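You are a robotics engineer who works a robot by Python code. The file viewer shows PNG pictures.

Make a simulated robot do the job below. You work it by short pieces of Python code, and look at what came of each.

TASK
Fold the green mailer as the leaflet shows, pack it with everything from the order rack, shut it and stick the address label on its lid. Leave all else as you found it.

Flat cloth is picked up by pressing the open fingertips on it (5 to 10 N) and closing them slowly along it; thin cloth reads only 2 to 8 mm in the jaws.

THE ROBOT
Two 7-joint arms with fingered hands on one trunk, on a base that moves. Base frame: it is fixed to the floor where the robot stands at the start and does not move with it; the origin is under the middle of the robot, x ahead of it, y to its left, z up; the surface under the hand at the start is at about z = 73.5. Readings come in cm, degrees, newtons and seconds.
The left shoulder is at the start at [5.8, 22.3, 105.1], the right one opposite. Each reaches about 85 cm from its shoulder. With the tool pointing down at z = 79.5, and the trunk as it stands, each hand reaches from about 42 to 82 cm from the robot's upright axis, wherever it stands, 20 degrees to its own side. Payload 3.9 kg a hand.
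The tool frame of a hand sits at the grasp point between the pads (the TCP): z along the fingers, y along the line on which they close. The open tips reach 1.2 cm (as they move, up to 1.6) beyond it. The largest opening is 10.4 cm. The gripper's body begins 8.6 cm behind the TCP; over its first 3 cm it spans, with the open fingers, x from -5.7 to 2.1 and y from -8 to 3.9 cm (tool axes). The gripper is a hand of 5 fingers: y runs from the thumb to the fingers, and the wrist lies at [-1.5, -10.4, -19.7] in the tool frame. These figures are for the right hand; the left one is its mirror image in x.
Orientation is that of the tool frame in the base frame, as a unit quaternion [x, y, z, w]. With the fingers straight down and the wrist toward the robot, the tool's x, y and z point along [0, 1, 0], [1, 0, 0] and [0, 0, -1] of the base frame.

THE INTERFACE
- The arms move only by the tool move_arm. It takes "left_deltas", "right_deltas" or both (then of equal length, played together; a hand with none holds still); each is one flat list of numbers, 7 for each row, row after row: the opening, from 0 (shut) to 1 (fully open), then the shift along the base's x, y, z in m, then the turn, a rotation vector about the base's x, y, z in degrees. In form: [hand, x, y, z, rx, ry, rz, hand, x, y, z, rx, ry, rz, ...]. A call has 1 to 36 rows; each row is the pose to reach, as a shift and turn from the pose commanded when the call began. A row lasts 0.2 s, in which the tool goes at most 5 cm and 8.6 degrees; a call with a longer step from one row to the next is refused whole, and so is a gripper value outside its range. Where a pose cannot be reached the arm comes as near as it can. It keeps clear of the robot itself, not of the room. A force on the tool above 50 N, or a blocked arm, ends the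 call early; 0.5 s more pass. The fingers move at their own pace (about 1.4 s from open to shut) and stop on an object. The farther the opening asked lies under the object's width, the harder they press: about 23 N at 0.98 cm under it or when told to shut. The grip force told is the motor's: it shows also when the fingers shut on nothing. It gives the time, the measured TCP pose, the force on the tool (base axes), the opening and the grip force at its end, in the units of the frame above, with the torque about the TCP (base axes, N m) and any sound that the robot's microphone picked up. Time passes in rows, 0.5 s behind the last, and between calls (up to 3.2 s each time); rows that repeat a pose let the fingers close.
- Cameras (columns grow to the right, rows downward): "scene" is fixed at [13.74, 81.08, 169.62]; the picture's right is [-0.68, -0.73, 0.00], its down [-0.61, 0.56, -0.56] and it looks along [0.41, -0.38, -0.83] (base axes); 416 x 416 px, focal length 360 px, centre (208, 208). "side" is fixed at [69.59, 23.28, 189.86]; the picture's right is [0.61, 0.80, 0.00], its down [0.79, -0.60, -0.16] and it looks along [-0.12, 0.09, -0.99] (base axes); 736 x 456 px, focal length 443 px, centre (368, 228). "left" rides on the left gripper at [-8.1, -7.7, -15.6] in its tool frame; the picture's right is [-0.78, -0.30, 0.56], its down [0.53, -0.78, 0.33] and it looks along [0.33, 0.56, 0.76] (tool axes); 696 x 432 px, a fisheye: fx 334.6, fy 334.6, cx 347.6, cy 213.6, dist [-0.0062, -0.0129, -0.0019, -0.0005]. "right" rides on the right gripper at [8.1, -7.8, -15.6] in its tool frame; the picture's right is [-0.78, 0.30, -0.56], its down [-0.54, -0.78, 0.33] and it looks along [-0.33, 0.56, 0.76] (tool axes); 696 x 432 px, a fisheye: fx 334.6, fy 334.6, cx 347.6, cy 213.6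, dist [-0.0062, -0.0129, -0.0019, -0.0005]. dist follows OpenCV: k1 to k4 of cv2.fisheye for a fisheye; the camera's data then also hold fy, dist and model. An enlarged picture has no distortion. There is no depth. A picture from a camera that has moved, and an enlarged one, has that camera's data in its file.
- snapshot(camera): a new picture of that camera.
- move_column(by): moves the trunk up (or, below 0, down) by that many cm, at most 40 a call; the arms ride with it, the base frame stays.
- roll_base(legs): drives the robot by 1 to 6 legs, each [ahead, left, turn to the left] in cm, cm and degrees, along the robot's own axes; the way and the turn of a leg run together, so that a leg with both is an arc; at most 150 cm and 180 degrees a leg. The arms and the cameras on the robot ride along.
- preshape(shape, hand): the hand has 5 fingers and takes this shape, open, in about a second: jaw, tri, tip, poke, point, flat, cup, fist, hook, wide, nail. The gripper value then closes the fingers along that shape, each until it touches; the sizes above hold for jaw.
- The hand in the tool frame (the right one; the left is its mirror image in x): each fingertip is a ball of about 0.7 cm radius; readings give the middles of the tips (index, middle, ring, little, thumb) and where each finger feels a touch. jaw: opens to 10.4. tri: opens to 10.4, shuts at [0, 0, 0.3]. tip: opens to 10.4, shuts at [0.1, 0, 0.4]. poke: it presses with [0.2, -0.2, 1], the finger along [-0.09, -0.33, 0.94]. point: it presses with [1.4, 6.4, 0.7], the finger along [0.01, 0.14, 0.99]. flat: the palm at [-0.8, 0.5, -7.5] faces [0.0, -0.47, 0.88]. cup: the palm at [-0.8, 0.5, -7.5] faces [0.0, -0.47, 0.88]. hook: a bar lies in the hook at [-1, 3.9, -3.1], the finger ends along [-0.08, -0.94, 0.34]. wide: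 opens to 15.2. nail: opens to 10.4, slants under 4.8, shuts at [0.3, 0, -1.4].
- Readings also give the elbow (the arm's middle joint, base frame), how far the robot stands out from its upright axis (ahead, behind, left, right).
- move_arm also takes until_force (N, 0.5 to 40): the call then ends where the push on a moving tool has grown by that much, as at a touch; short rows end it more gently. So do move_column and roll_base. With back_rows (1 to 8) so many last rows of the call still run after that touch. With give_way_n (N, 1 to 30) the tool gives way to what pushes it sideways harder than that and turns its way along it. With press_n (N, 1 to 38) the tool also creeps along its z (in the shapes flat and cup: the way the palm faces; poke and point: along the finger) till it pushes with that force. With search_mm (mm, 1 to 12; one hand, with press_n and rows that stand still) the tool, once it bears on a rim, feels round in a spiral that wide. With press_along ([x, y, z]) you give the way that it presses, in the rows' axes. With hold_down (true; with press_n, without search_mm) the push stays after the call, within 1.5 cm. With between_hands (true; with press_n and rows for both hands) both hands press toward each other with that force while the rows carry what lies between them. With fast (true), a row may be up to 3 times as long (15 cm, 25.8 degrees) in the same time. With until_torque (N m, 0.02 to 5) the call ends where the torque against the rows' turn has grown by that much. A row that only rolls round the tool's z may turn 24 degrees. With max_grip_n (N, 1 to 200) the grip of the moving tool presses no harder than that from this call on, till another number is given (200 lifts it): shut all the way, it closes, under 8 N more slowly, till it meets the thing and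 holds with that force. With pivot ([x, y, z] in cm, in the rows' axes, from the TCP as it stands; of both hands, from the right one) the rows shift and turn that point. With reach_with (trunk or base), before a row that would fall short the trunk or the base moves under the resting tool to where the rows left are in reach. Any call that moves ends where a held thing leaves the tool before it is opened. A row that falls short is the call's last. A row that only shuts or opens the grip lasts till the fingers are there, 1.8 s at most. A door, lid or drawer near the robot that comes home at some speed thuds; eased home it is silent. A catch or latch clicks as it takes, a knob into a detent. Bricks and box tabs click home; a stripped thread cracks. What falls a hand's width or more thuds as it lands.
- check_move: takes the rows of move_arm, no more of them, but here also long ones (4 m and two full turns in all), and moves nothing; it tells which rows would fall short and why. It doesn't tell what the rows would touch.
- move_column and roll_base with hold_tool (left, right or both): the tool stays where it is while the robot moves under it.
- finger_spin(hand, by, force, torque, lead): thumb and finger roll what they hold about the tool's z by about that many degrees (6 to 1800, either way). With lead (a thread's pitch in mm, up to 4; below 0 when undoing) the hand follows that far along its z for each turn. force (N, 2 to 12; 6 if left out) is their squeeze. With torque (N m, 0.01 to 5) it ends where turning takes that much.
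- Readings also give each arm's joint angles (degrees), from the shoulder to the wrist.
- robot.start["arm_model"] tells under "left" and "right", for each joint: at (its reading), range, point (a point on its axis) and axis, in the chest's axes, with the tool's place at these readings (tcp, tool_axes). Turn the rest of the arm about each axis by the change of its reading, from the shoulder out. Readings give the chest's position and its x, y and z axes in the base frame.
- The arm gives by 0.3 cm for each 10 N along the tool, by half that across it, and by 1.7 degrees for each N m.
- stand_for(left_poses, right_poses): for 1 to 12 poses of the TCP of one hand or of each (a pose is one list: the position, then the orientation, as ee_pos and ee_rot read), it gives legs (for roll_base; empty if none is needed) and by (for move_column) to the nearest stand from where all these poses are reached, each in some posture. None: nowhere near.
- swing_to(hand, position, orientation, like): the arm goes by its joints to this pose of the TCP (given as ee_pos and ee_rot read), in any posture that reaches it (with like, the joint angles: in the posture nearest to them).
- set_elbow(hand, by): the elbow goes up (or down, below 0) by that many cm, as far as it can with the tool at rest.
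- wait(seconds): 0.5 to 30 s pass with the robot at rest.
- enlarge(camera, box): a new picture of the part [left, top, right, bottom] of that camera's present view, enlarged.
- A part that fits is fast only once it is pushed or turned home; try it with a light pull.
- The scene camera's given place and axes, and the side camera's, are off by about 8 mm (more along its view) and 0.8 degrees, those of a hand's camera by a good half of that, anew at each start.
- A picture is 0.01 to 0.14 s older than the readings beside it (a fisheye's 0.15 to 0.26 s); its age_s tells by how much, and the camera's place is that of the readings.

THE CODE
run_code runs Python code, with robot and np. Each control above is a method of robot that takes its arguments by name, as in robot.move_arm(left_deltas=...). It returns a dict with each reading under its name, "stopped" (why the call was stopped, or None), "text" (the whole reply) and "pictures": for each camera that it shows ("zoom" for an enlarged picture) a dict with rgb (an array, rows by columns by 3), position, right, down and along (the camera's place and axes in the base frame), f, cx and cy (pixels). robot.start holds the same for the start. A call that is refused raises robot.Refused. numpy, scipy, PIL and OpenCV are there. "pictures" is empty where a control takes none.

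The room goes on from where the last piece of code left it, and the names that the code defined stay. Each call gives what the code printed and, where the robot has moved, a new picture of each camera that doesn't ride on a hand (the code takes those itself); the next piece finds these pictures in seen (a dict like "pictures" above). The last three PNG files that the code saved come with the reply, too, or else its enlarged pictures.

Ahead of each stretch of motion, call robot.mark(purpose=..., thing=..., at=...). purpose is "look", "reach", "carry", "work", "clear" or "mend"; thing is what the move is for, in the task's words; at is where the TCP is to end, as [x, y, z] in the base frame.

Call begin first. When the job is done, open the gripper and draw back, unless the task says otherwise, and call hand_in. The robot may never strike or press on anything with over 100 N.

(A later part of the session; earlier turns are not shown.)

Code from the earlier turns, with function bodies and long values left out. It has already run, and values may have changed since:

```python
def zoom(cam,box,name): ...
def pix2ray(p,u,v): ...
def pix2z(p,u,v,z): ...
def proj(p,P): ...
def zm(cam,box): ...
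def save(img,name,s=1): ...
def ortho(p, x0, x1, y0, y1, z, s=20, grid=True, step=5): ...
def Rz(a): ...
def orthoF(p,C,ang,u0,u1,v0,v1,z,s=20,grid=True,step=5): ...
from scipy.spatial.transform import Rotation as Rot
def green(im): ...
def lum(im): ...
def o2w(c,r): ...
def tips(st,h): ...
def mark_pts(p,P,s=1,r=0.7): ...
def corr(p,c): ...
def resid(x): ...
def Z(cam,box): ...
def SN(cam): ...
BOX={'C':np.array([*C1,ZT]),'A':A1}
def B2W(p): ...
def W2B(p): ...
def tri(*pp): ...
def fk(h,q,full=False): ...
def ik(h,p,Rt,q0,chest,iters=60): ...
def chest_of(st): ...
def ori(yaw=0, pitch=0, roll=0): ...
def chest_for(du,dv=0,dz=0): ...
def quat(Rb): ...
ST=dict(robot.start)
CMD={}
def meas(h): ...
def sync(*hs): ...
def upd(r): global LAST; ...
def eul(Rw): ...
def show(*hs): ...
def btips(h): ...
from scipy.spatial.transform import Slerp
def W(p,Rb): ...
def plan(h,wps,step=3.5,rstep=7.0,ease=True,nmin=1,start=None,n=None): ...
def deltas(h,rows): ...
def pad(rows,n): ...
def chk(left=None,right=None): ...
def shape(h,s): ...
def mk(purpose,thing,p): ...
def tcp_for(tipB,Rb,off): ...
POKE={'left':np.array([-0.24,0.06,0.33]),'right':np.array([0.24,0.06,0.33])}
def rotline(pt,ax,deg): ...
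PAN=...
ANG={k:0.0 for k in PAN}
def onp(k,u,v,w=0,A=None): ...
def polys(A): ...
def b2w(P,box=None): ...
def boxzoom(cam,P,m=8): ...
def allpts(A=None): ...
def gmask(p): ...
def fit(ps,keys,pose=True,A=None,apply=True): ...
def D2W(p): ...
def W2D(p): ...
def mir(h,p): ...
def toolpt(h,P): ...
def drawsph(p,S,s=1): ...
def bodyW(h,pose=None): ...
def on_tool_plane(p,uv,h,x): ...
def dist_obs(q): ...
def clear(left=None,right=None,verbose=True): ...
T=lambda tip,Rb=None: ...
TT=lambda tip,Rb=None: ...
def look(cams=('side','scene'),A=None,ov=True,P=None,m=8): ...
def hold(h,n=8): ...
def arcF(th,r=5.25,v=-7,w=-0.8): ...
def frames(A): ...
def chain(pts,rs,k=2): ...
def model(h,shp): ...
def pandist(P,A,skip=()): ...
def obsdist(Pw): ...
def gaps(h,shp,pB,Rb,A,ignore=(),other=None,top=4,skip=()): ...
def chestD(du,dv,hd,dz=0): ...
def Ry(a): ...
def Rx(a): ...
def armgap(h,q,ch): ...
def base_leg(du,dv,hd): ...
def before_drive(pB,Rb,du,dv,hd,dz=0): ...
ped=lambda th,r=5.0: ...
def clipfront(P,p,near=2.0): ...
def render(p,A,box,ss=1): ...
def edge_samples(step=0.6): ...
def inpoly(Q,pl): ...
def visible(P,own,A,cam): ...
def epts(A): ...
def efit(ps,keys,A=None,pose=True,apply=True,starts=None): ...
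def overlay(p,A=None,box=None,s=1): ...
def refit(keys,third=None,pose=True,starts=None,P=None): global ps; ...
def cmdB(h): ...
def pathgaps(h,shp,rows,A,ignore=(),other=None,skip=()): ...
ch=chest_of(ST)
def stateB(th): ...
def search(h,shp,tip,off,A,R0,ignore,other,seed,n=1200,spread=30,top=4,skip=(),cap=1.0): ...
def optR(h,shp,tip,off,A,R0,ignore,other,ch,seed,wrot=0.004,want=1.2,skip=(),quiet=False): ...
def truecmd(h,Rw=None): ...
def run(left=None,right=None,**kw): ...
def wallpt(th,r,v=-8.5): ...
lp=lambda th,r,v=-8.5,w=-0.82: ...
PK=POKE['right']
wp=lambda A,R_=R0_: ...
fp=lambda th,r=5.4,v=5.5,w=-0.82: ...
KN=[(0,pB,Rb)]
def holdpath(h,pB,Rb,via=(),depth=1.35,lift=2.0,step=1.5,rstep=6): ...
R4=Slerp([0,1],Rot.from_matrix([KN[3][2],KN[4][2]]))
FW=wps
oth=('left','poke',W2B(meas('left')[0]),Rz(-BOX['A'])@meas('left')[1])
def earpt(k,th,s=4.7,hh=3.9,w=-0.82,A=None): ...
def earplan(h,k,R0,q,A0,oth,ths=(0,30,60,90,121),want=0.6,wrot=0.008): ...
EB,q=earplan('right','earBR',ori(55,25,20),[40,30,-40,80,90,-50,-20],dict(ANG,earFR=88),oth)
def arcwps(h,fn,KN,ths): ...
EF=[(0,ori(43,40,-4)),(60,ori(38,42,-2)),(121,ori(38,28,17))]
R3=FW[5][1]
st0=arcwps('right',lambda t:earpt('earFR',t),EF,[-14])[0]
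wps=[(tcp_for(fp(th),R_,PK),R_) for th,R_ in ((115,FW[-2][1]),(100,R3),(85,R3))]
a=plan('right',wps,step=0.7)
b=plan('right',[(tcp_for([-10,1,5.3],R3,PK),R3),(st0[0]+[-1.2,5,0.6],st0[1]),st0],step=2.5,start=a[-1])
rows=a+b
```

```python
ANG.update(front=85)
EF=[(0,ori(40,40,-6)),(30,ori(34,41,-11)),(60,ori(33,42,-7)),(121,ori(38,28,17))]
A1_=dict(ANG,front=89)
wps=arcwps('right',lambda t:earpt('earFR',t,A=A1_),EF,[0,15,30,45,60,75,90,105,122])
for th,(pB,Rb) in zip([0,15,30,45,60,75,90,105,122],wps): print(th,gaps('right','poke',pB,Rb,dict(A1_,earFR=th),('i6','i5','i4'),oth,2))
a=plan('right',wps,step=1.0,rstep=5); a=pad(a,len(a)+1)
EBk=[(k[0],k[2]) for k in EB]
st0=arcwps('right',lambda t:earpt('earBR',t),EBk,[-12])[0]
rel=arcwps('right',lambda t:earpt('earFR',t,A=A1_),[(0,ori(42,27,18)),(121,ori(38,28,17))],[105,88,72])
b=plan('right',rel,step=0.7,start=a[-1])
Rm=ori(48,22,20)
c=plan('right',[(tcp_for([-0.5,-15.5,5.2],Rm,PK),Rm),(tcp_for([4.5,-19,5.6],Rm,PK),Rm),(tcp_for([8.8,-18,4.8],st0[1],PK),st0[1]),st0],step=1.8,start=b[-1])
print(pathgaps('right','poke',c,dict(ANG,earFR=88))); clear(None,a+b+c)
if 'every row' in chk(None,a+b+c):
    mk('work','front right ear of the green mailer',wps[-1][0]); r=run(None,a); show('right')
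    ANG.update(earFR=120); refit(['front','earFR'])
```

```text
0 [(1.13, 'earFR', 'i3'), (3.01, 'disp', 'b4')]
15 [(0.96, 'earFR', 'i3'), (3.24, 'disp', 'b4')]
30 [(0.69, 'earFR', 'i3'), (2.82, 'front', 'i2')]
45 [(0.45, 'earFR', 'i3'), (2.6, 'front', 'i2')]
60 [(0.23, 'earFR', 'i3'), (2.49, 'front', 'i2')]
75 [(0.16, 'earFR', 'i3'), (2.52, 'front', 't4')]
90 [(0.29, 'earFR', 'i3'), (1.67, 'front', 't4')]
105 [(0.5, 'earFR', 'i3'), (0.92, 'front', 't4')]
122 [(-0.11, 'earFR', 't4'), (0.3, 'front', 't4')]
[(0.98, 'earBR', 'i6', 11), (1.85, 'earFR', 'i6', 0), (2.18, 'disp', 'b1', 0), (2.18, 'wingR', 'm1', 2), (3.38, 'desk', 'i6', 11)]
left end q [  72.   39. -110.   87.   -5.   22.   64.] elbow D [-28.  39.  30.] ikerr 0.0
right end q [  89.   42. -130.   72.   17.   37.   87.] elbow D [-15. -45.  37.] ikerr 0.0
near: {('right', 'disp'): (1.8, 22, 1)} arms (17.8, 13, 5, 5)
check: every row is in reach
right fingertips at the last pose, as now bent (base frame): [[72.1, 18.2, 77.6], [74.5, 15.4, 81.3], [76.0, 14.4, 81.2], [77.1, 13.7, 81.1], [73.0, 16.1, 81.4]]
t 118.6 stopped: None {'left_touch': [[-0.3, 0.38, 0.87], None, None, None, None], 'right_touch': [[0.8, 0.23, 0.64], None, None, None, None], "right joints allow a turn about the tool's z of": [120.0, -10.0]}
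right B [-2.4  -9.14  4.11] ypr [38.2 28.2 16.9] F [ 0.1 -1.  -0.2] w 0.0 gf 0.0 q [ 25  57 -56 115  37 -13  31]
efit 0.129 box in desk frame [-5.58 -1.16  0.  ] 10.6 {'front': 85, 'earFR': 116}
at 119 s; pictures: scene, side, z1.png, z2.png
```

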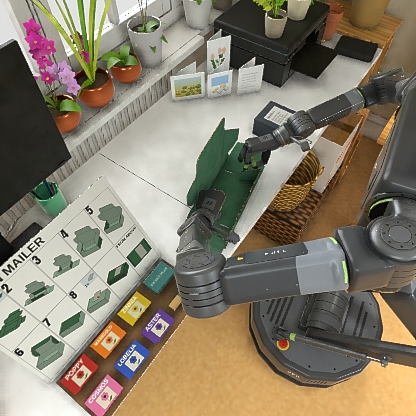

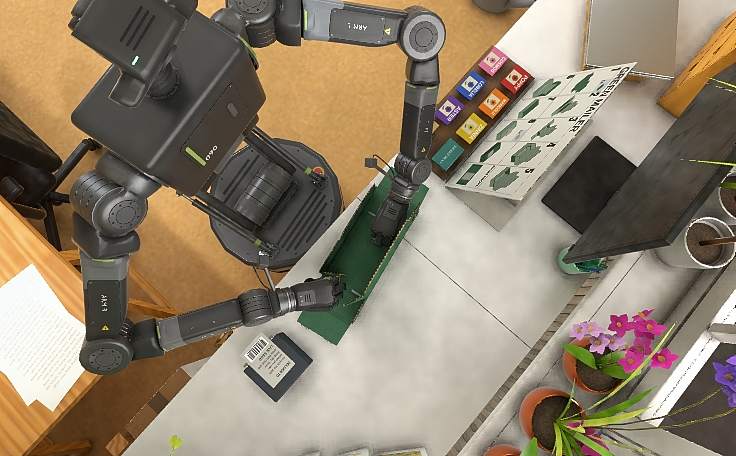

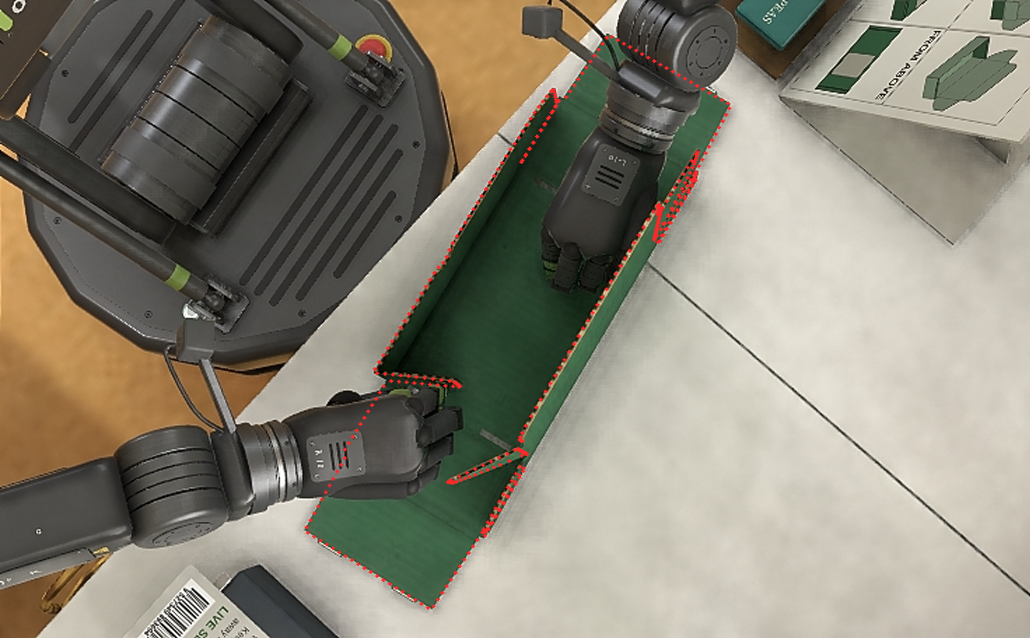

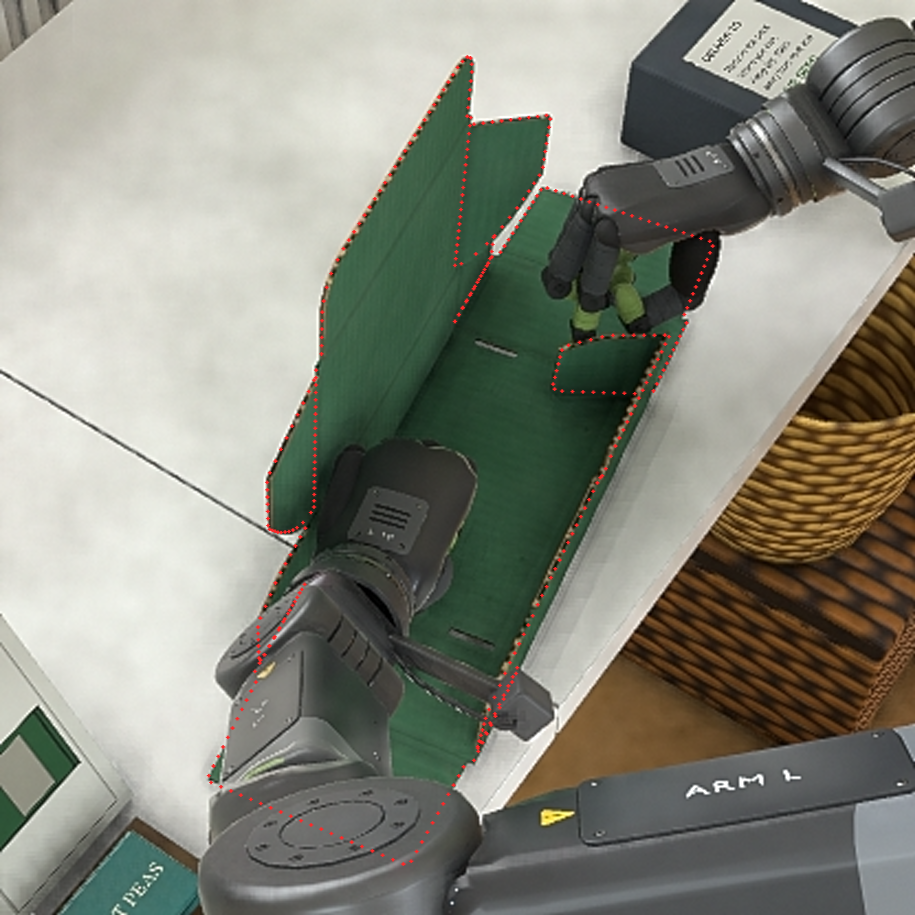

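```python
Rb=ori(41,26,17)
a=plan('right',[(tcp_for(earpt('earFR',130,A=A1_),Rb,PK),Rb)],step=0.5); a=pad(a,len(a)+1)
b=plan('right',rel,step=0.7,start=a[-1])
c=plan('right',[(tcp_for([-0.5,-15.5,5.4],Rm,PK),Rm),(tcp_for([4.5,-18.7,6.0],Rm,PK),Rm),(tcp_for([8.8,-17.8,5.2],st0[1],PK),st0[1]),st0],step=1.8,start=b[-1])
mk('work','front right ear of the green mailer',W2B(a[-1][0])); run(None,a+b)
mk('reach','back right ear of the green mailer',st0[0]); r=run(None,c); show('right')
ANG.update(earFR=88); refit(['front','earFR','back','earBR'],starts=[{},dict(earFR=78),dict(earFR=98)])
```

```text
t 125.2 stopped: None {'left_touch': [[-0.3, 0.36, 0.88], None, None, None, None], "right joints allow a turn about the tool's z of": [200.0, -60.0]}
right B [  8.55 -15.39   4.33] ypr [53.3 20.5 24.3] F [-0.5  0.3  0. ] w 0.0 gf 0.1 q [  88   44 -126   72   12   37   89]
efit 0.124 box in desk frame [-5.58 -1.18  0.  ] 10.6 {'front': 80, 'earFR': 84, 'back': 93, 'earBR': -2}
at 125 s; pictures: scene, side, z1.png, z2.png
```

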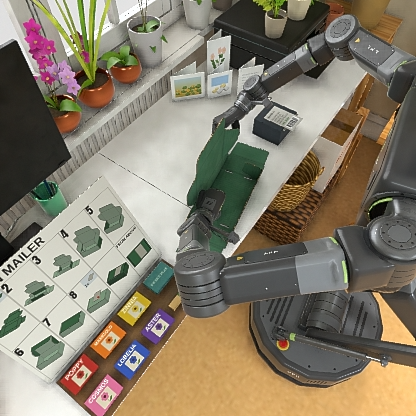

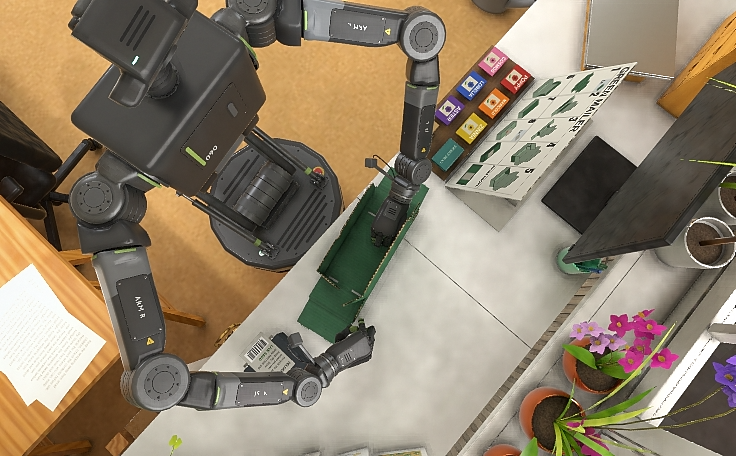

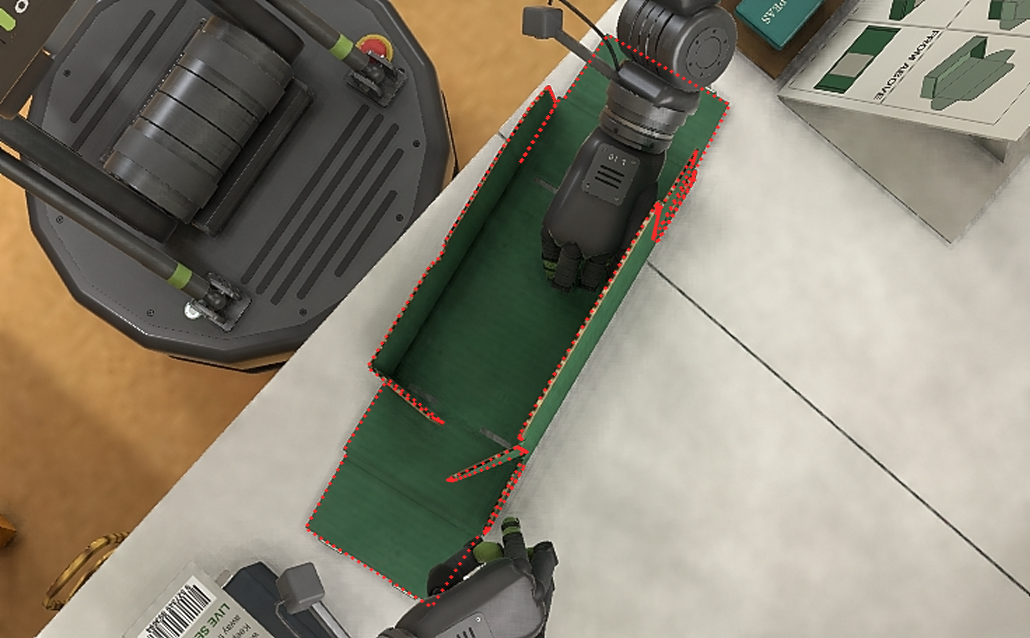

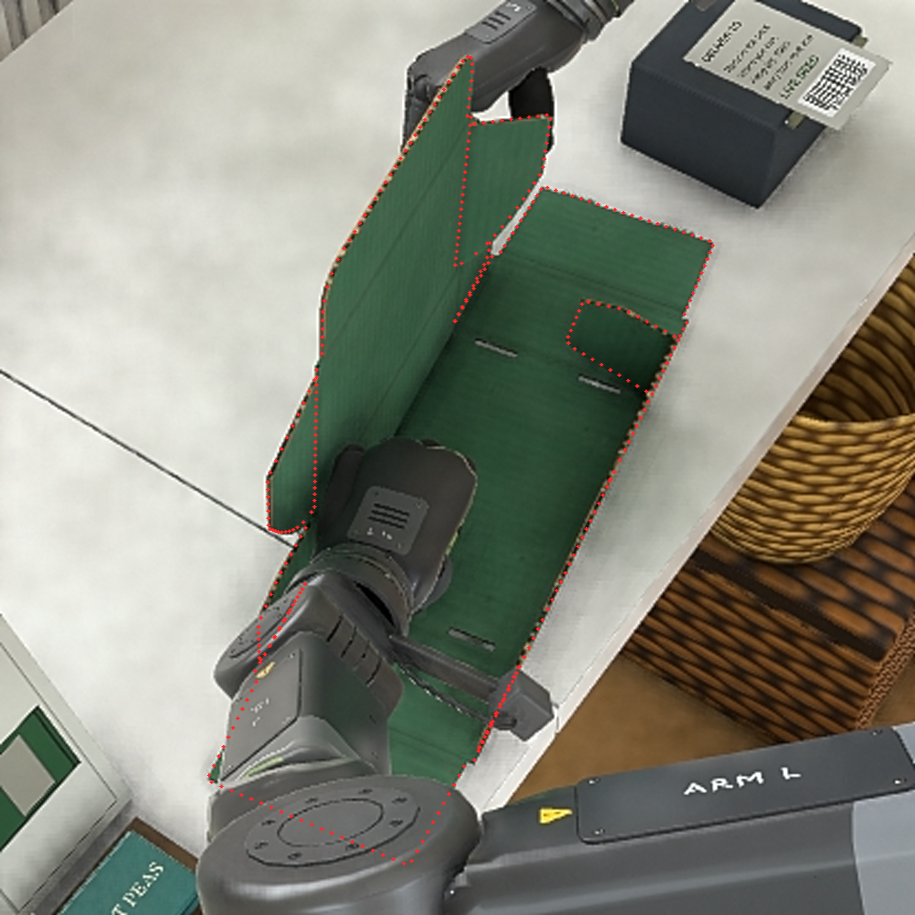

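```python
q=np.array(ST['right_joint angles']); Rb=cmdB('right')[1]; EB=[]
A1_=dict(ANG,back=92,earBR=0)
for th in (0,35,65,95,127):
    Rb,pB,q=optR('right','poke',earpt('earBR',th,s=4.8,hh=3.5,A=A1_),PK,dict(A1_,earBR=th),Rb,('i6','i5','i4'),oth,ch,q,want=0.35,wrot=0.008); EB.append((th,pB,Rb))
```

```text
ypr [53. 19. 24.] rot 1.0 [(0.93, 'earBR', 'i3'), (2.59, 'disp', 'b1'), (4.0, 'wingR', 'i2')] [87, 44, -125, 73, 8, 36, 92] 0.0 (3.5, 'disp')
  ypr [52. 18. 23.] rot 2.0 [(0.63, 'earBR', 'i3'), (1.89, 'wingR', 'i1'), (2.51, 'disp', 'b2')] [88, 49, -125, 83, 4, 29, 93] 0.0 (3.9, 'disp')
  ypr [48. 15. 30.] rot 8.0 [(0.28, 'wingR', 'i1'), (0.47, 'earBR', 'i3'), (2.13, 'back', 'm2')] [88, 48, -125, 85, 4, 28, 101] 0.0 (3.5, 'disp')
  ypr [44. 13. 35.] rot 6.0 [(-0.59, 'wingR', 'i0'), (0.01, 'earBR', 'i3'), (0.89, 'back', 'm2')] [86, 48, -124, 88, 4, 24, 106] 0.0 (3.1, 'disp')
  ypr [41. -4. 38.] rot 16.0 [(-0.63, 'earBR', 'm3'), (-0.54, 'lid', 'i1'), (-0.5, 'back', 'r3')] [95, 33, -137, 78, 2, 35, 124] 0.0 (6.2, 'disp')
at 125 s; pictures: none, as the robot has not moved
```

```python
q=np.array(ST['right_joint angles']); EB=[(0,None,cmdB('right')[1])]
for th,R0 in ((35,ori(42,18,22)),(65,ori(28,15,20)),(95,ori(15,12,15)),(127,ori(8,12,12))):
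    Rb,pB,q=optR('right','poke',earpt('earBR',th,s=4.8,hh=3.9,A=A1_),PK,dict(A1_,earBR=th),R0,('i6','i5','i4'),oth,ch,q,want=0.35,wrot=0.008); EB.append((th,pB,Rb))
```

```text
ypr [42. 18. 22.] rot 0.0 [(0.86, 'earBR', 'i3'), (1.82, 'wingR', 'i1'), (2.86, 'disp', 'b2')] [88, 53, -124, 92, 12, 15, 88] 0.0 (4.3, 'disp')
  ypr [28. 16. 27.] rot 7.0 [(0.31, 'wingR', 'i1'), (0.83, 'earBR', 'i3'), (3.18, 'back', 'm2')] [76, 59, -110, 103, 15, -2, 90] 0.0 (4.0, 'disp')
  ypr [18. 20. 27.] rot 14.0 [(0.24, 'wingR', 'i0'), (0.25, 'earFR', 't4'), (0.64, 'earBR', 'i3')] [53, 59, -87, 112, -7, -22, 105] 0.0 (3.6, 'disp')
  ypr [ 8. 20. 13.] rot 9.0 [(0.27, 'earBR', 'i3'), (0.36, 'wingR', 'r1'), (0.39, 'earFR', 't2')] [62, 48, -98, 119, -7, -56, 103] 0.0 (9.3, 'disp')
at 125 s; pictures: none, as the robot has not moved
```

```python
EBk=[(k[0],k[2]) for k in EB]; fn=lambda t:earpt('earBR',t,s=4.8,hh=3.9,A=A1_)
wps=arcwps('right',fn,EBk,[0,15,30,45,60,75,90,105,118,129])
a=plan('right',wps,step=1.0,rstep=5); a=pad(a,len(a)+1)
rel=arcwps('right',fn,[(70,ori(12,16,15)),(127,EBk[-1][1])],[112,95,78])
b=plan('right',rel,step=0.7,start=a[-1]); clear(None,a+b)
if 'every row' in chk(None,a+b):
    mk('work','back right ear of the green mailer',wps[-1][0]); r=run(None,a); show('right')
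    ANG.update(earBR=122); refit(['back','earBR','front','earFR'])
```

```text
left end q [  75.   38. -114.   87.    3.   22.   58.] elbow D [-27.  39.  31.] ikerr 0.0
right end q [ 48.  56. -78. 117.   6. -41.  83.] elbow D [-25. -51.  26.] ikerr 0.0
near: {('right', 'disp'): (2.3, 2, 2)} arms (15.1, 14, 5, 5)
check: every row is in reach
right fingertips at the last pose, as now bent (base frame): [[65.5, 18.4, 77.4], [65.1, 15.5, 81.6], [65.6, 13.8, 81.9], [66.0, 12.5, 82.1], [64.5, 17.0, 81.5]]
t 129.7 stopped: None {'left_touch': [[-0.28, 0.39, 0.81], None, None, None, None], 'right_touch': [[0.52, 0.89, 0.5], None, None, None, [0.87, -2.86, -2.68]], "right joints allow a turn about the tool's z of": [110.0, -330.0]}
right B [ 2.17 -8.47  4.2 ] ypr [ 7.8 20.6 13.2] F [-0.5 -1.7  1.7] w 0.0 gf 0.1 q [ 43  48 -76 119  -5 -54  88]
efit 0.132 box in desk frame [-5.65 -1.11  0.  ] 10.7 {'back': 88, 'earBR': 127, 'front': 80, 'earFR': 110}
at 130 s; pictures: scene, side, z1.png, z2.png
```

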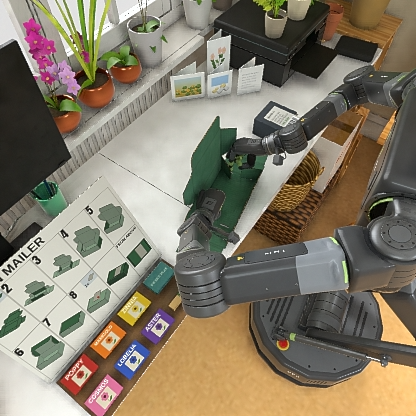

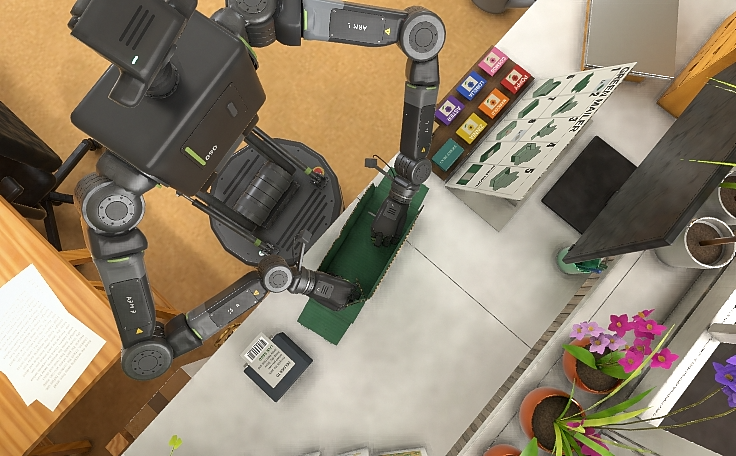

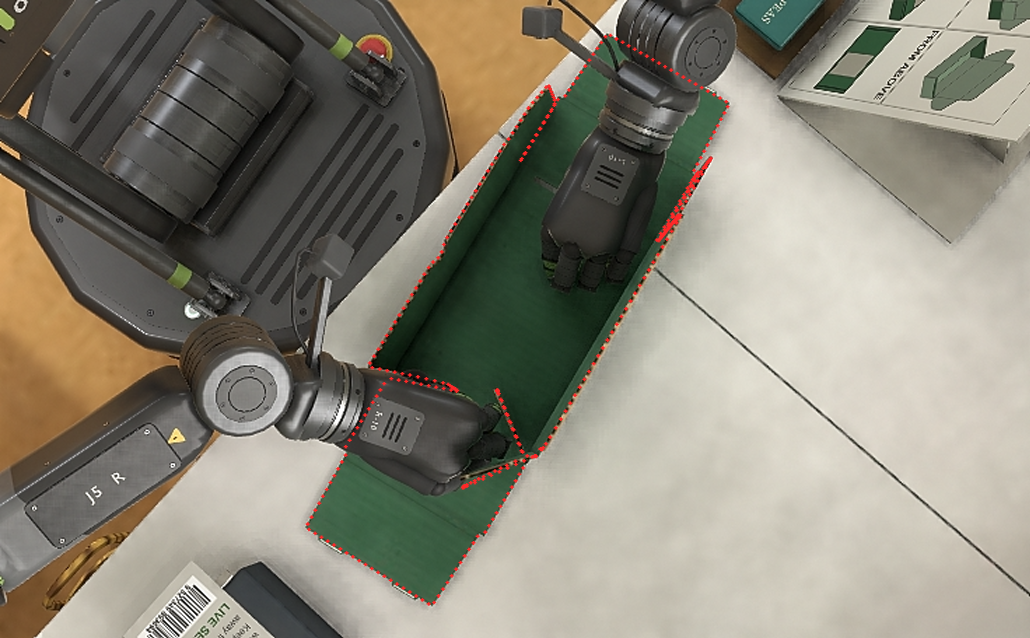

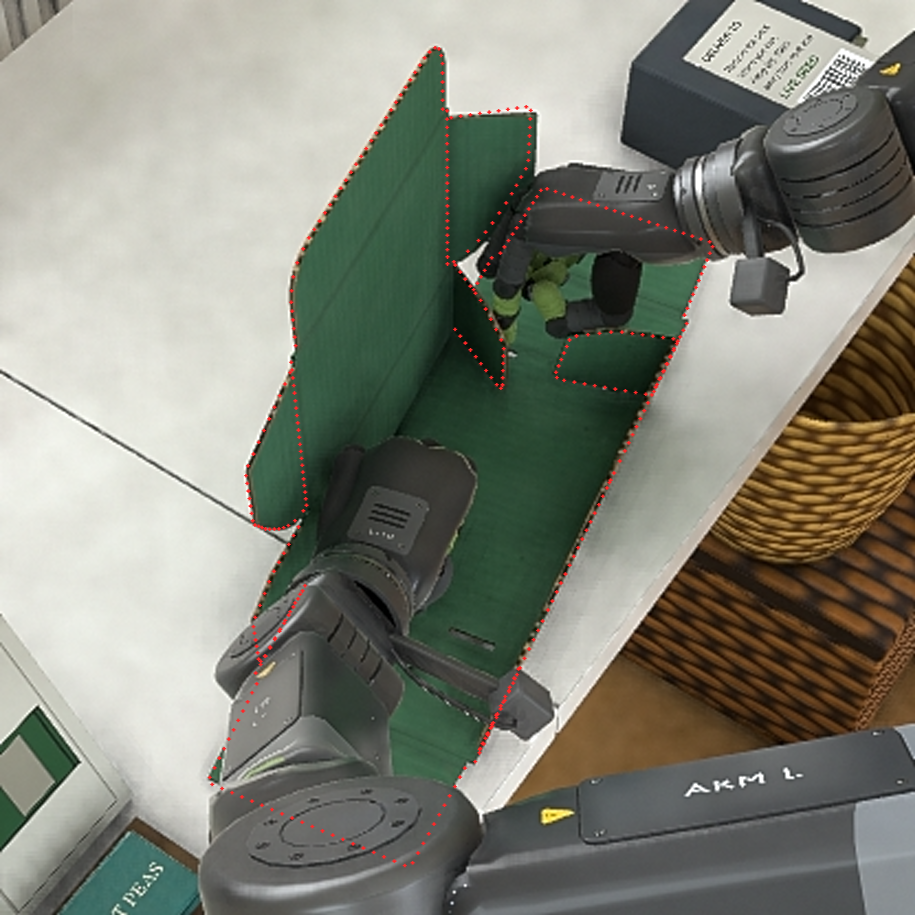

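```python
import inspect
print(len(b), np.array(b).reshape(-1,7).round(3) if not isinstance(b,np.ndarray) else b.round(3))
print(ANG); print(BOX); print(CMD)
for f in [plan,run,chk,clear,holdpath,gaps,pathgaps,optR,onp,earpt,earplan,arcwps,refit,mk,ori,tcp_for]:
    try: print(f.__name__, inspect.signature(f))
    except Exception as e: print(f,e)
```

```text
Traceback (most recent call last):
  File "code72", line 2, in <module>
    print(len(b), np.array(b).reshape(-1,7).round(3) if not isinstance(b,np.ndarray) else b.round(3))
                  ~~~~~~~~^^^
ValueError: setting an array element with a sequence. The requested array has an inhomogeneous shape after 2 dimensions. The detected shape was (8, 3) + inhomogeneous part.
at 130 s; pictures: none, as the robot has not moved
```

```python
import inspect
print(len(b))
for r in b: print(np.round(W2B(r[0]),2) if False else np.round(r[0],2), r[2])
print(ANG); print(BOX); print(CMD)
```

```text
8
[64.19 21.79 77.57] 1.0
[64.2  21.21 77.56] 1.0
[64.23 20.57 77.56] 1.0
[64.39 19.95 77.56] 1.0
[64.65 19.35 77.56] 1.0
[64.96 18.8  77.56] 1.0
[65.32 18.33 77.56] 1.0
[65.52 18.1  77.57] 1.0
{'floor': 0.0, 'front': np.float64(80.01838863147164), 'back': np.float64(88.30704654186411), 'lid': 0, 'tuck': 0, 'earFL': 0.0, 'earBL': 0, 'sideL': 0.0, 'spineL': 0.0, 'innerL': 0.0, 'wingL': 0.0, 'earFR': np.float64(109.52558436766157), 'earBR': np.float64(126.76812702134907), 'sideR': 0.0, 'spineR': 0.0, 'innerR': 0.0, 'wingR': 35, 'tiltB': 0, 'tiltF': 0}
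{'C': array([58.94277508, 29.28542583, 73.5       ]), 'A': np.float64(21.750041050306216)}
{'left': (array([57.93520481, 34.02279771, 73.27628367]), array([[ 0.88500667,  0.40629154,  0.22735518],
       [ 0.46510731, -0.79348929, -0.39249195],
       [ 0.02093774,  0.45310255, -0.89121248]])), 'right': (array([64.19087238, 22.09278243, 77.57787457]), array([[-0.47693774,  0.85467586,  0.20508431],
       [ 0.851138  ,  0.39088565,  0.3503891 ],
       [ 0.21930459,  0.34166883, -0.91387521]]))}
at 130 s; pictures: none, as the robot has not moved
```

```python
mk('clear','back right ear of the mailer',W2B(b[-1][0]))
r=run(None,b); show()
```

```text
t 132.1 stopped: None {'left_touch': [[-0.31, 0.36, 0.88], None, None, None, None], "right joints allow a turn about the tool's z of": [120.0, -320.0]}
left B [0.87 4.78 0.97] ypr [-84.   27.9   1.5] F [-1.4  4.6 18. ] w 0.01 gf 0.1 q [  84   35 -126   89   28   24   38]
right B [  2.08 -12.7    4.09] ypr [11.4 16.5 14.5] F [ 0.2  0.8 -0.5] w 0.0 gf 0.0 q [ 49  57 -78 118   6 -42  83]
at 132 s; pictures: scene, side
```

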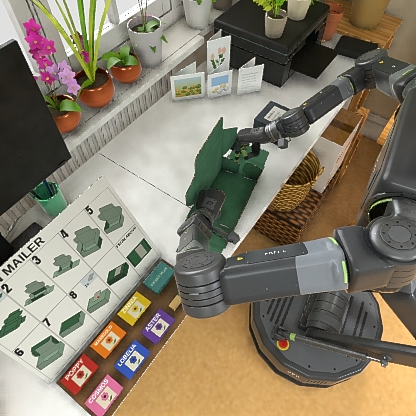

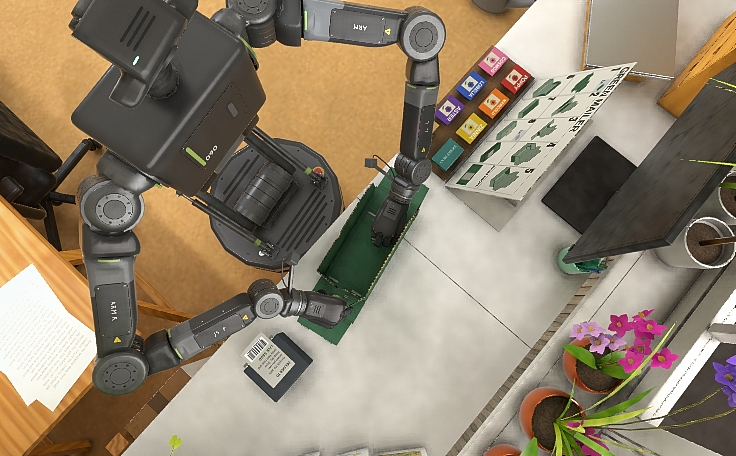

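```python
ANG.update(earFR=84,earBR=88,back=92)
refit(['front','back','lid','earFR','earBR','wingR'],starts=[{},dict(earBR=80),dict(earBR=96,earFR=90)])
save(SN('right')['rgb'],'z3.png',1.4)
```

```text
efit 0.114 box in desk frame [-5.6  -1.15  0.  ] 10.7 {'front': 80, 'back': 93, 'lid': -3, 'earFR': 84, 'earBR': 85, 'wingR': 31}
at 132 s; pictures: z1.png, z2.png, z3.png
```

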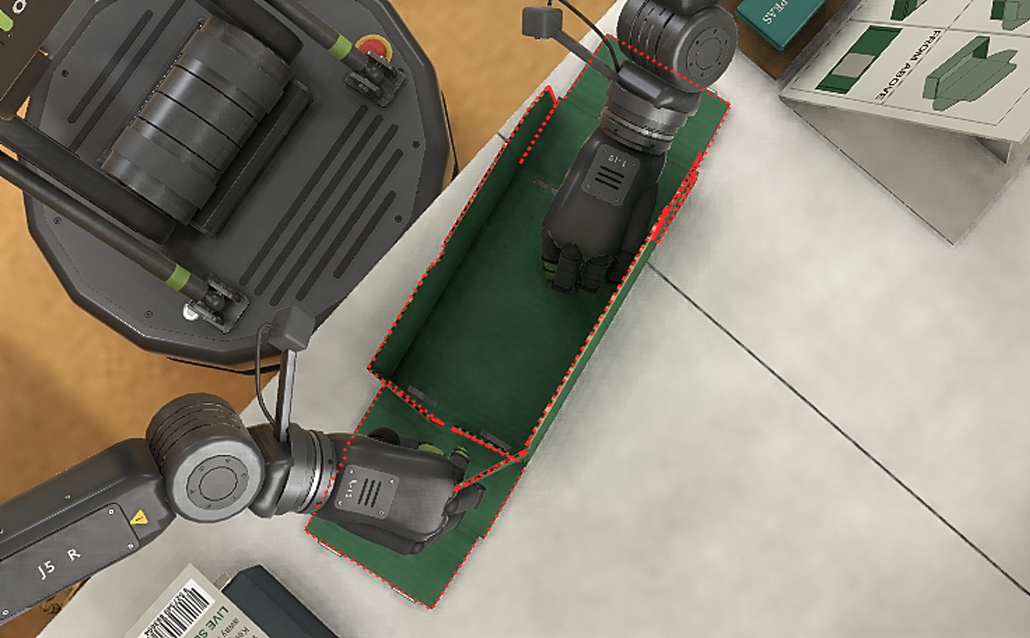

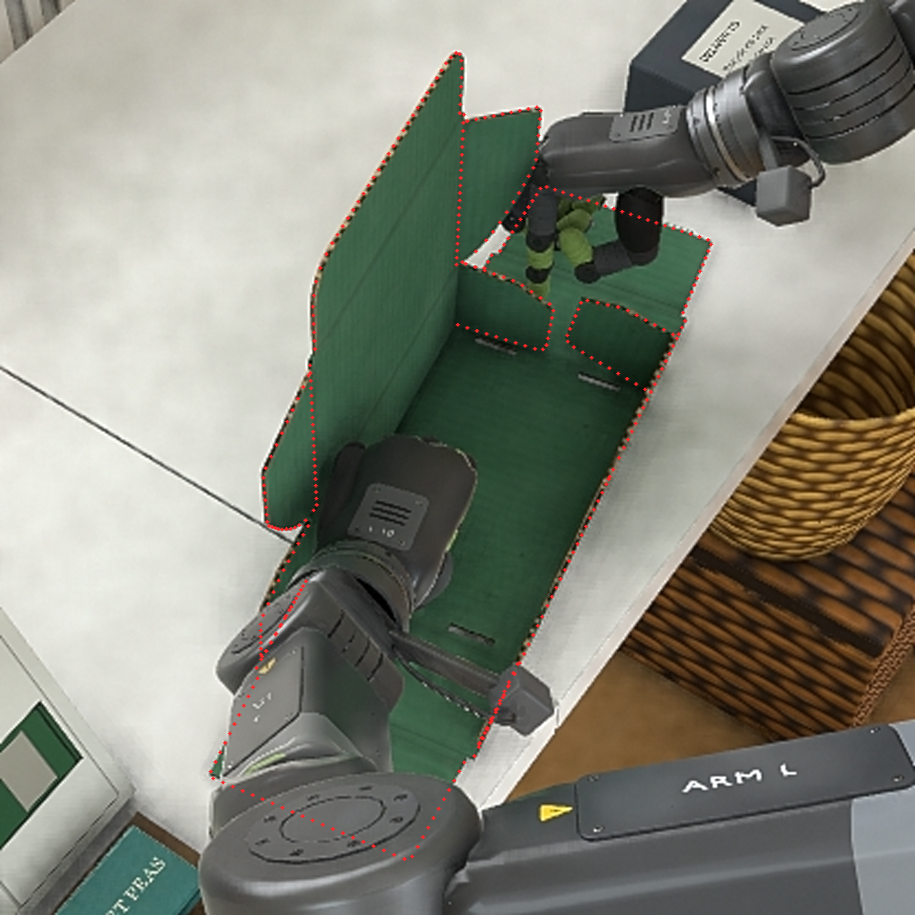

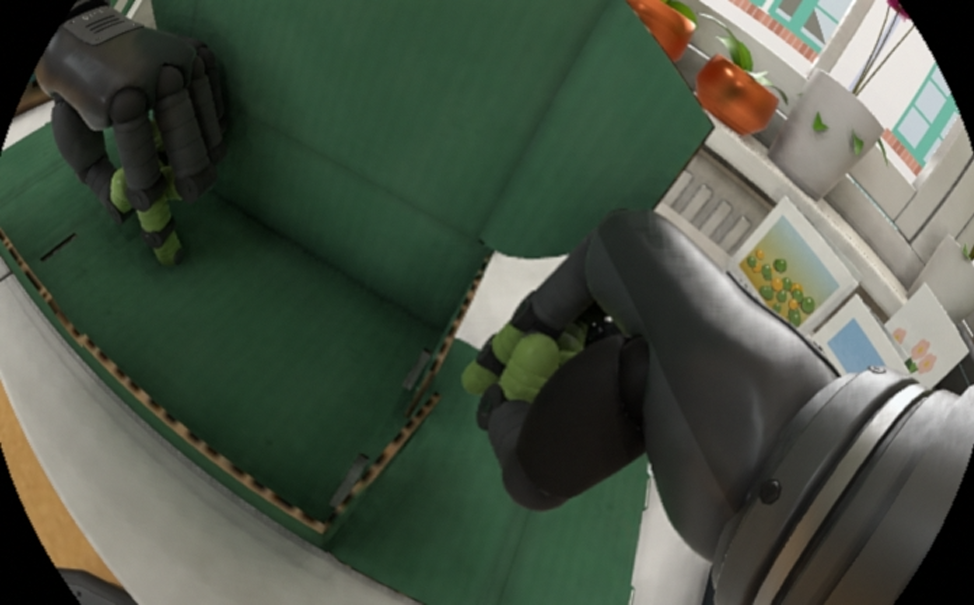

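```python
ANG.update(lid=-2)
ch=chest_of(ST); qL=np.array(ST['left_joint angles']); qR=np.array(ST['right_joint angles'])
for R0 in (ori(45,15,0),ori(70,15,0),ori(20,20,0)):
    Rh,ph,q=optR('right','poke',np.array([-0.5,-3.0,0.85]),POKE['right'],ANG,R0,('i6','i5'),None,ch,qR,want=1.5,wrot=0.008)
    print(ph.round(1))
Rh=ori(45,15,0); ph=tcp_for(np.array([-0.5,-3.0,0.85]),Rh,POKE['right'])
oth=('right','poke',ph,Rh)
print('front'); KF,q=earplan('left','earFL',ori(-40,40,6),qL,ANG,oth,ths=(0,30,60,90,125))
print('back'); KB,q=earplan('left','earBL',ori(-53,20,-24),q,dict(ANG,earFL=85),oth,ths=(0,30,60,90,125))
```

```text
ypr [45. 15.  0.] rot 0.0 [(1.51, 'front', 't2'), (1.56, 'floor', 'i4'), (1.76, 'desk', 'i4')] [63, 45, -97, 111, 18, -30, 52] 0.0 (8.4, 'disp')
[-0.4 -3.3  1.2]
  ypr [69. 14. -2.] rot 2.0 [(1.49, 'earFR', 'b9'), (1.5, 'lid', 'l0'), (1.55, 'floor', 'i4')] [90, 36, -129, 101, 36, 0, 39] 0.0 (9.3, 'disp')
[-0.3 -3.2  1.2]
  ypr [25.  6.  5.] rot 16.0 [(1.41, 'front', 't2'), (1.51, 'floor', 'i4'), (1.71, 'desk', 'i4')] [57, 40, -86, 113, 21, -53, 63] 0.0 (9.6, 'disp')
[-0.5 -3.3  1.1]
front
  ypr [-40.  45.  10.] rot 7.0 [(0.45, 'earFL', 'i4'), (3.79, 'front', 'i3'), (4.59, 'desk', 'i4')] [-22, 41, -20, 123, -14, 1, 28] 0.0 (14.6, 'rack')
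  ypr [-41.  51.  12.] rot 6.0 [(0.47, 'earFL', 'i4'), (3.44, 'front', 'i3'), (3.7, 'desk', 't4')] [-18, 40, -20, 117, -14, 9, 28] 0.0 (11.6, 'rack')
  ypr [-44.  57.  10.] rot 8.0 [(0.43, 'earFL', 'i4'), (2.67, 'desk', 't2'), (2.99, 'front', 'i2')] [-12, 38, -23, 110, -13, 19, 29] 0.0 (8.2, 'rack')
  ypr [-50.  63.   5.] rot 10.0 [(0.38, 'earFL', 'i4'), (2.02, 'sideL', 't2'), (2.15, 'desk', 't2')] [-4, 37, -28, 102, -11, 30, 34] 0.0 (4.9, 'rack')
  ypr [-57.  61.  -7.] rot 14.0 [(0.28, 'earFL', 'i4'), (0.51, 'front', 't4'), (2.25, 'sideL', 't2')] [4, 39, -37, 100, -8, 28, 46] 0.0 (3.4, 'rack')
back
  ypr [-52.  18. -26.] rot 2.0 [(0.57, 'earBL', 'i4'), (1.99, 'wingL', 'i1'), (3.04, 'leaflet', 'b4')] [80, 49, -112, 83, -9, 25, 107] 0.0 (8.9, 'rack')
  ypr [-52.  19. -29.] rot 3.0 [(0.57, 'earBL', 'i4'), (0.6, 'wingL', 'i0'), (3.7, 'back', 'i3')] [78, 51, -111, 87, -9, 24, 108] 0.0 (8.3, 'rack')
  ypr [-53.  23. -32.] rot 5.0 [(0.5, 'earBL', 'i4'), (0.63, 'wingL', 'i0'), (2.75, 'back', 'm2')] [70, 53, -103, 90, -6, 22, 104] 0.0 (6.5, 'rack')
  ypr [-53.  30. -37.] rot 8.0 [(0.43, 'earBL', 'i4'), (0.91, 'wingL', 'm1'), (1.74, 'back', 'm2')] [57, 53, -91, 92, 0, 21, 97] 0.0 (3.9, 'rack')
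  ypr [-48.  34. -36.] rot 8.0 [(0.11, 'earBL', 'm2'), (0.17, 'earFL', 't4'), (0.41, 'back', 'r2')] [44, 51, -77, 96, 3, 11, 88] 0.0 (3.2, 'rack')
at 132 s; pictures: none, as the robot has not moved
```

```python
for k,v in PAN.items(): print(k,v if len(str(v))<400 else str(v)[:400])
for th,R_ in ((0,(-53,20,-24)),(30,(-48,19,-25)),(60,(-38,17,-26)),(90,(-28,16,-27)),(110,(-17,18,-20)),(127,(-8,20,-13))):
    Rb=ori(*R_); pB=tcp_for(earpt('earBL',th),Rb,POKE['left']); q,ep,er,_=ik('left',*W(pB,Rb),qL,ch,80)
    print(th,pB.round(1),gaps('left','poke',pB,Rb,dict(ANG,earBL=th),('i6','i5'),oth),q.round(),round(ep,1))
```

```text
floor (None, None, None, [(-6.68, -10.85), (6.68, -10.85), (6.68, 10.85), (-6.68, 10.85)])
front ('floor', (-6.68, 0, 0.1), (0, 1, 0), [(-6.68, -10.6), (-13.17, -10.6), (-13.17, -1.1), (-12.1, 0), (-13.17, 1.1), (-13.17, 10.6), (-6.68, 10.6)])
back ('floor', (6.68, 0, 0.1), (0, -1, 0), [(6.68, -10.6), (13.25, -10.6), (13.25, 10.6), (6.68, 10.6)])
lid ('back', (13.25, 0, 0.1), (0, -1, 0), [(13.25, -9.8), (26.28, -9.8), (26.28, 9.8), (13.25, 9.8)])
tuck ('lid', (26.28, 0, 0.1), (0, -1, 0), [(26.28, -9.2), (30.2, -9.2), (31.6, -8.6), (32.16, -7.2), (32.16, 7.2), (31.6, 8.6), (30.2, 9.2), (26.28, 9.2)])
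earFL ('front', (0, 10.6, 0.1), (1, 0, 0), [(-6.95, 10.6), (-6.95, 16.45), (-7.3, 16.8), (-11.45, 16.8), (-12.7, 14.3), (-12.95, 10.6)])
earBL ('back', (0, 10.6, 0.1), (1, 0, 0), [(6.95, 10.6), (6.95, 16.45), (7.3, 16.8), (11.45, 16.8), (12.7, 14.3), (12.95, 10.6)])
sideL ('floor', (0, 10.85, 0.1), (1, 0, 0), [(-6.75, 10.85), (-6.75, 17.5), (6.75, 17.5), (6.75, 10.85)])
spineL ('sideL', (0, 17.5, 0.1), (1, 0, 0), [(-6.4, 17.5), (-6.38, 18.1), (6.38, 18.1), (6.4, 17.5)])
innerL ('spineL', (0, 18.1, 0.1), (1, 0, 0), [(-6.38, 18.1), (-6.07, 24.44), (6.07, 24.44), (6.38, 18.1)])
wingL ('lid', (0, 9.7, 0.1), (1, 0, 0), [(13.5, 9.7), (13.6, 10.7), (14.2, 11.7), (15.1, 12.7), (16.9, 14.1), (19, 15.35), (23.6, 15.35), (25.5, 9.7)])
earFR ('front', (0, -10.6, 0.1), (-1, 0, 0), [(-6.95, -10.6), (-6.95, -16.45), (-7.3, -16.8), (-11.45, -16.8), (-12.7, -14.3), (-12.95, -10.6)])
earBR ('back', (0, -10.6, 0.1), (-1, 0, 0), [(6.95, -10.6), (6.95, -16.45), (7.3, -16.8), (11.45, -16.8), (12.7, -14.3), (12.95, -10.6)])
sideR ('floor', (0, -10.85, 0.1), (-1, 0, 0), [(-6.75, -10.85), (-6.75, -17.5), (6.75, -17.5), (6.75, -10.85)])
spineR ('sideR', (0, -17.5, 0.1), (-1, 0, 0), [(-6.4, -17.5), (-6.38, -18.1), (6.38, -18.1), (6.4, -17.5)])
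innerR ('spineR', (0, -18.1, 0.1), (-1, 0, 0), [(-6.38, -18.1), (-6.07, -24.44), (6.07, -24.44), (6.38, -18.1)])
wingR ('lid', (0, -9.7, 0.1), (-1, 0, 0), [(13.5, -9.7), (13.6, -10.7), (14.2, -11.7), (15.1, -12.7), (16.9, -14.1), (19, -15.35), (23.6, -15.35), (25.5, -9.7)])
0 [ 7.4 15.6  4.2] [(0.5, 'earBL', 'i4'), (1.75, 'wingL', 'i0'), (3.32, 'leaflet', 'b4'), (4.03, 'back', 'i4')] [  95.   42. -138.   84.   38.   27.   71.] 0.0
30 [ 5.  15.4  4.1] [(0.3, 'wingL', 'i0'), (0.48, 'earBL', 'i4'), (3.69, 'back', 'i3'), (4.43, 'lid', 'i2')] [  93.   47. -134.   93.   42.   18.   65.] 0.0
60 [ 2.9 14.   3.9] [(0.36, 'earBL', 'i4'), (0.83, 'wingL', 'i0'), (2.87, 'back', 'm2'), (3.61, 'lid', 'm2')] [  74.   56. -107.  103.   51.   -3.   50.] 0.0
90 [ 1.8 11.8  3.9] [(0.16, 'earBL', 'i4'), (1.0, 'wingL', 'm0'), (1.84, 'back', 'm2'), (2.4, 'lid', 'm2')] [ 39.  53. -65. 110.  36. -25.  53.] 0.0
110 [ 1.7 10.1  3.9] [(-0.09, 'earBL', 'i4'), (1.56, 'wingL', 'm2'), (1.69, 'back', 'm2'), (1.79, 'lid', 'm2')] [ 20.  39. -45. 117.  11. -46.  58.] 0.0
127 [2.1 8.7 4. ] [(-0.29, 'earBL', 'i4'), (1.51, 'lid', 'm2'), (1.52, 'wingL', 'm2'), (1.71, 'back', 'm2')] [ 17.  29. -45. 119.  -8. -61.  60.] 0.0
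at 132 s; pictures: none, as the robot has not moved
```

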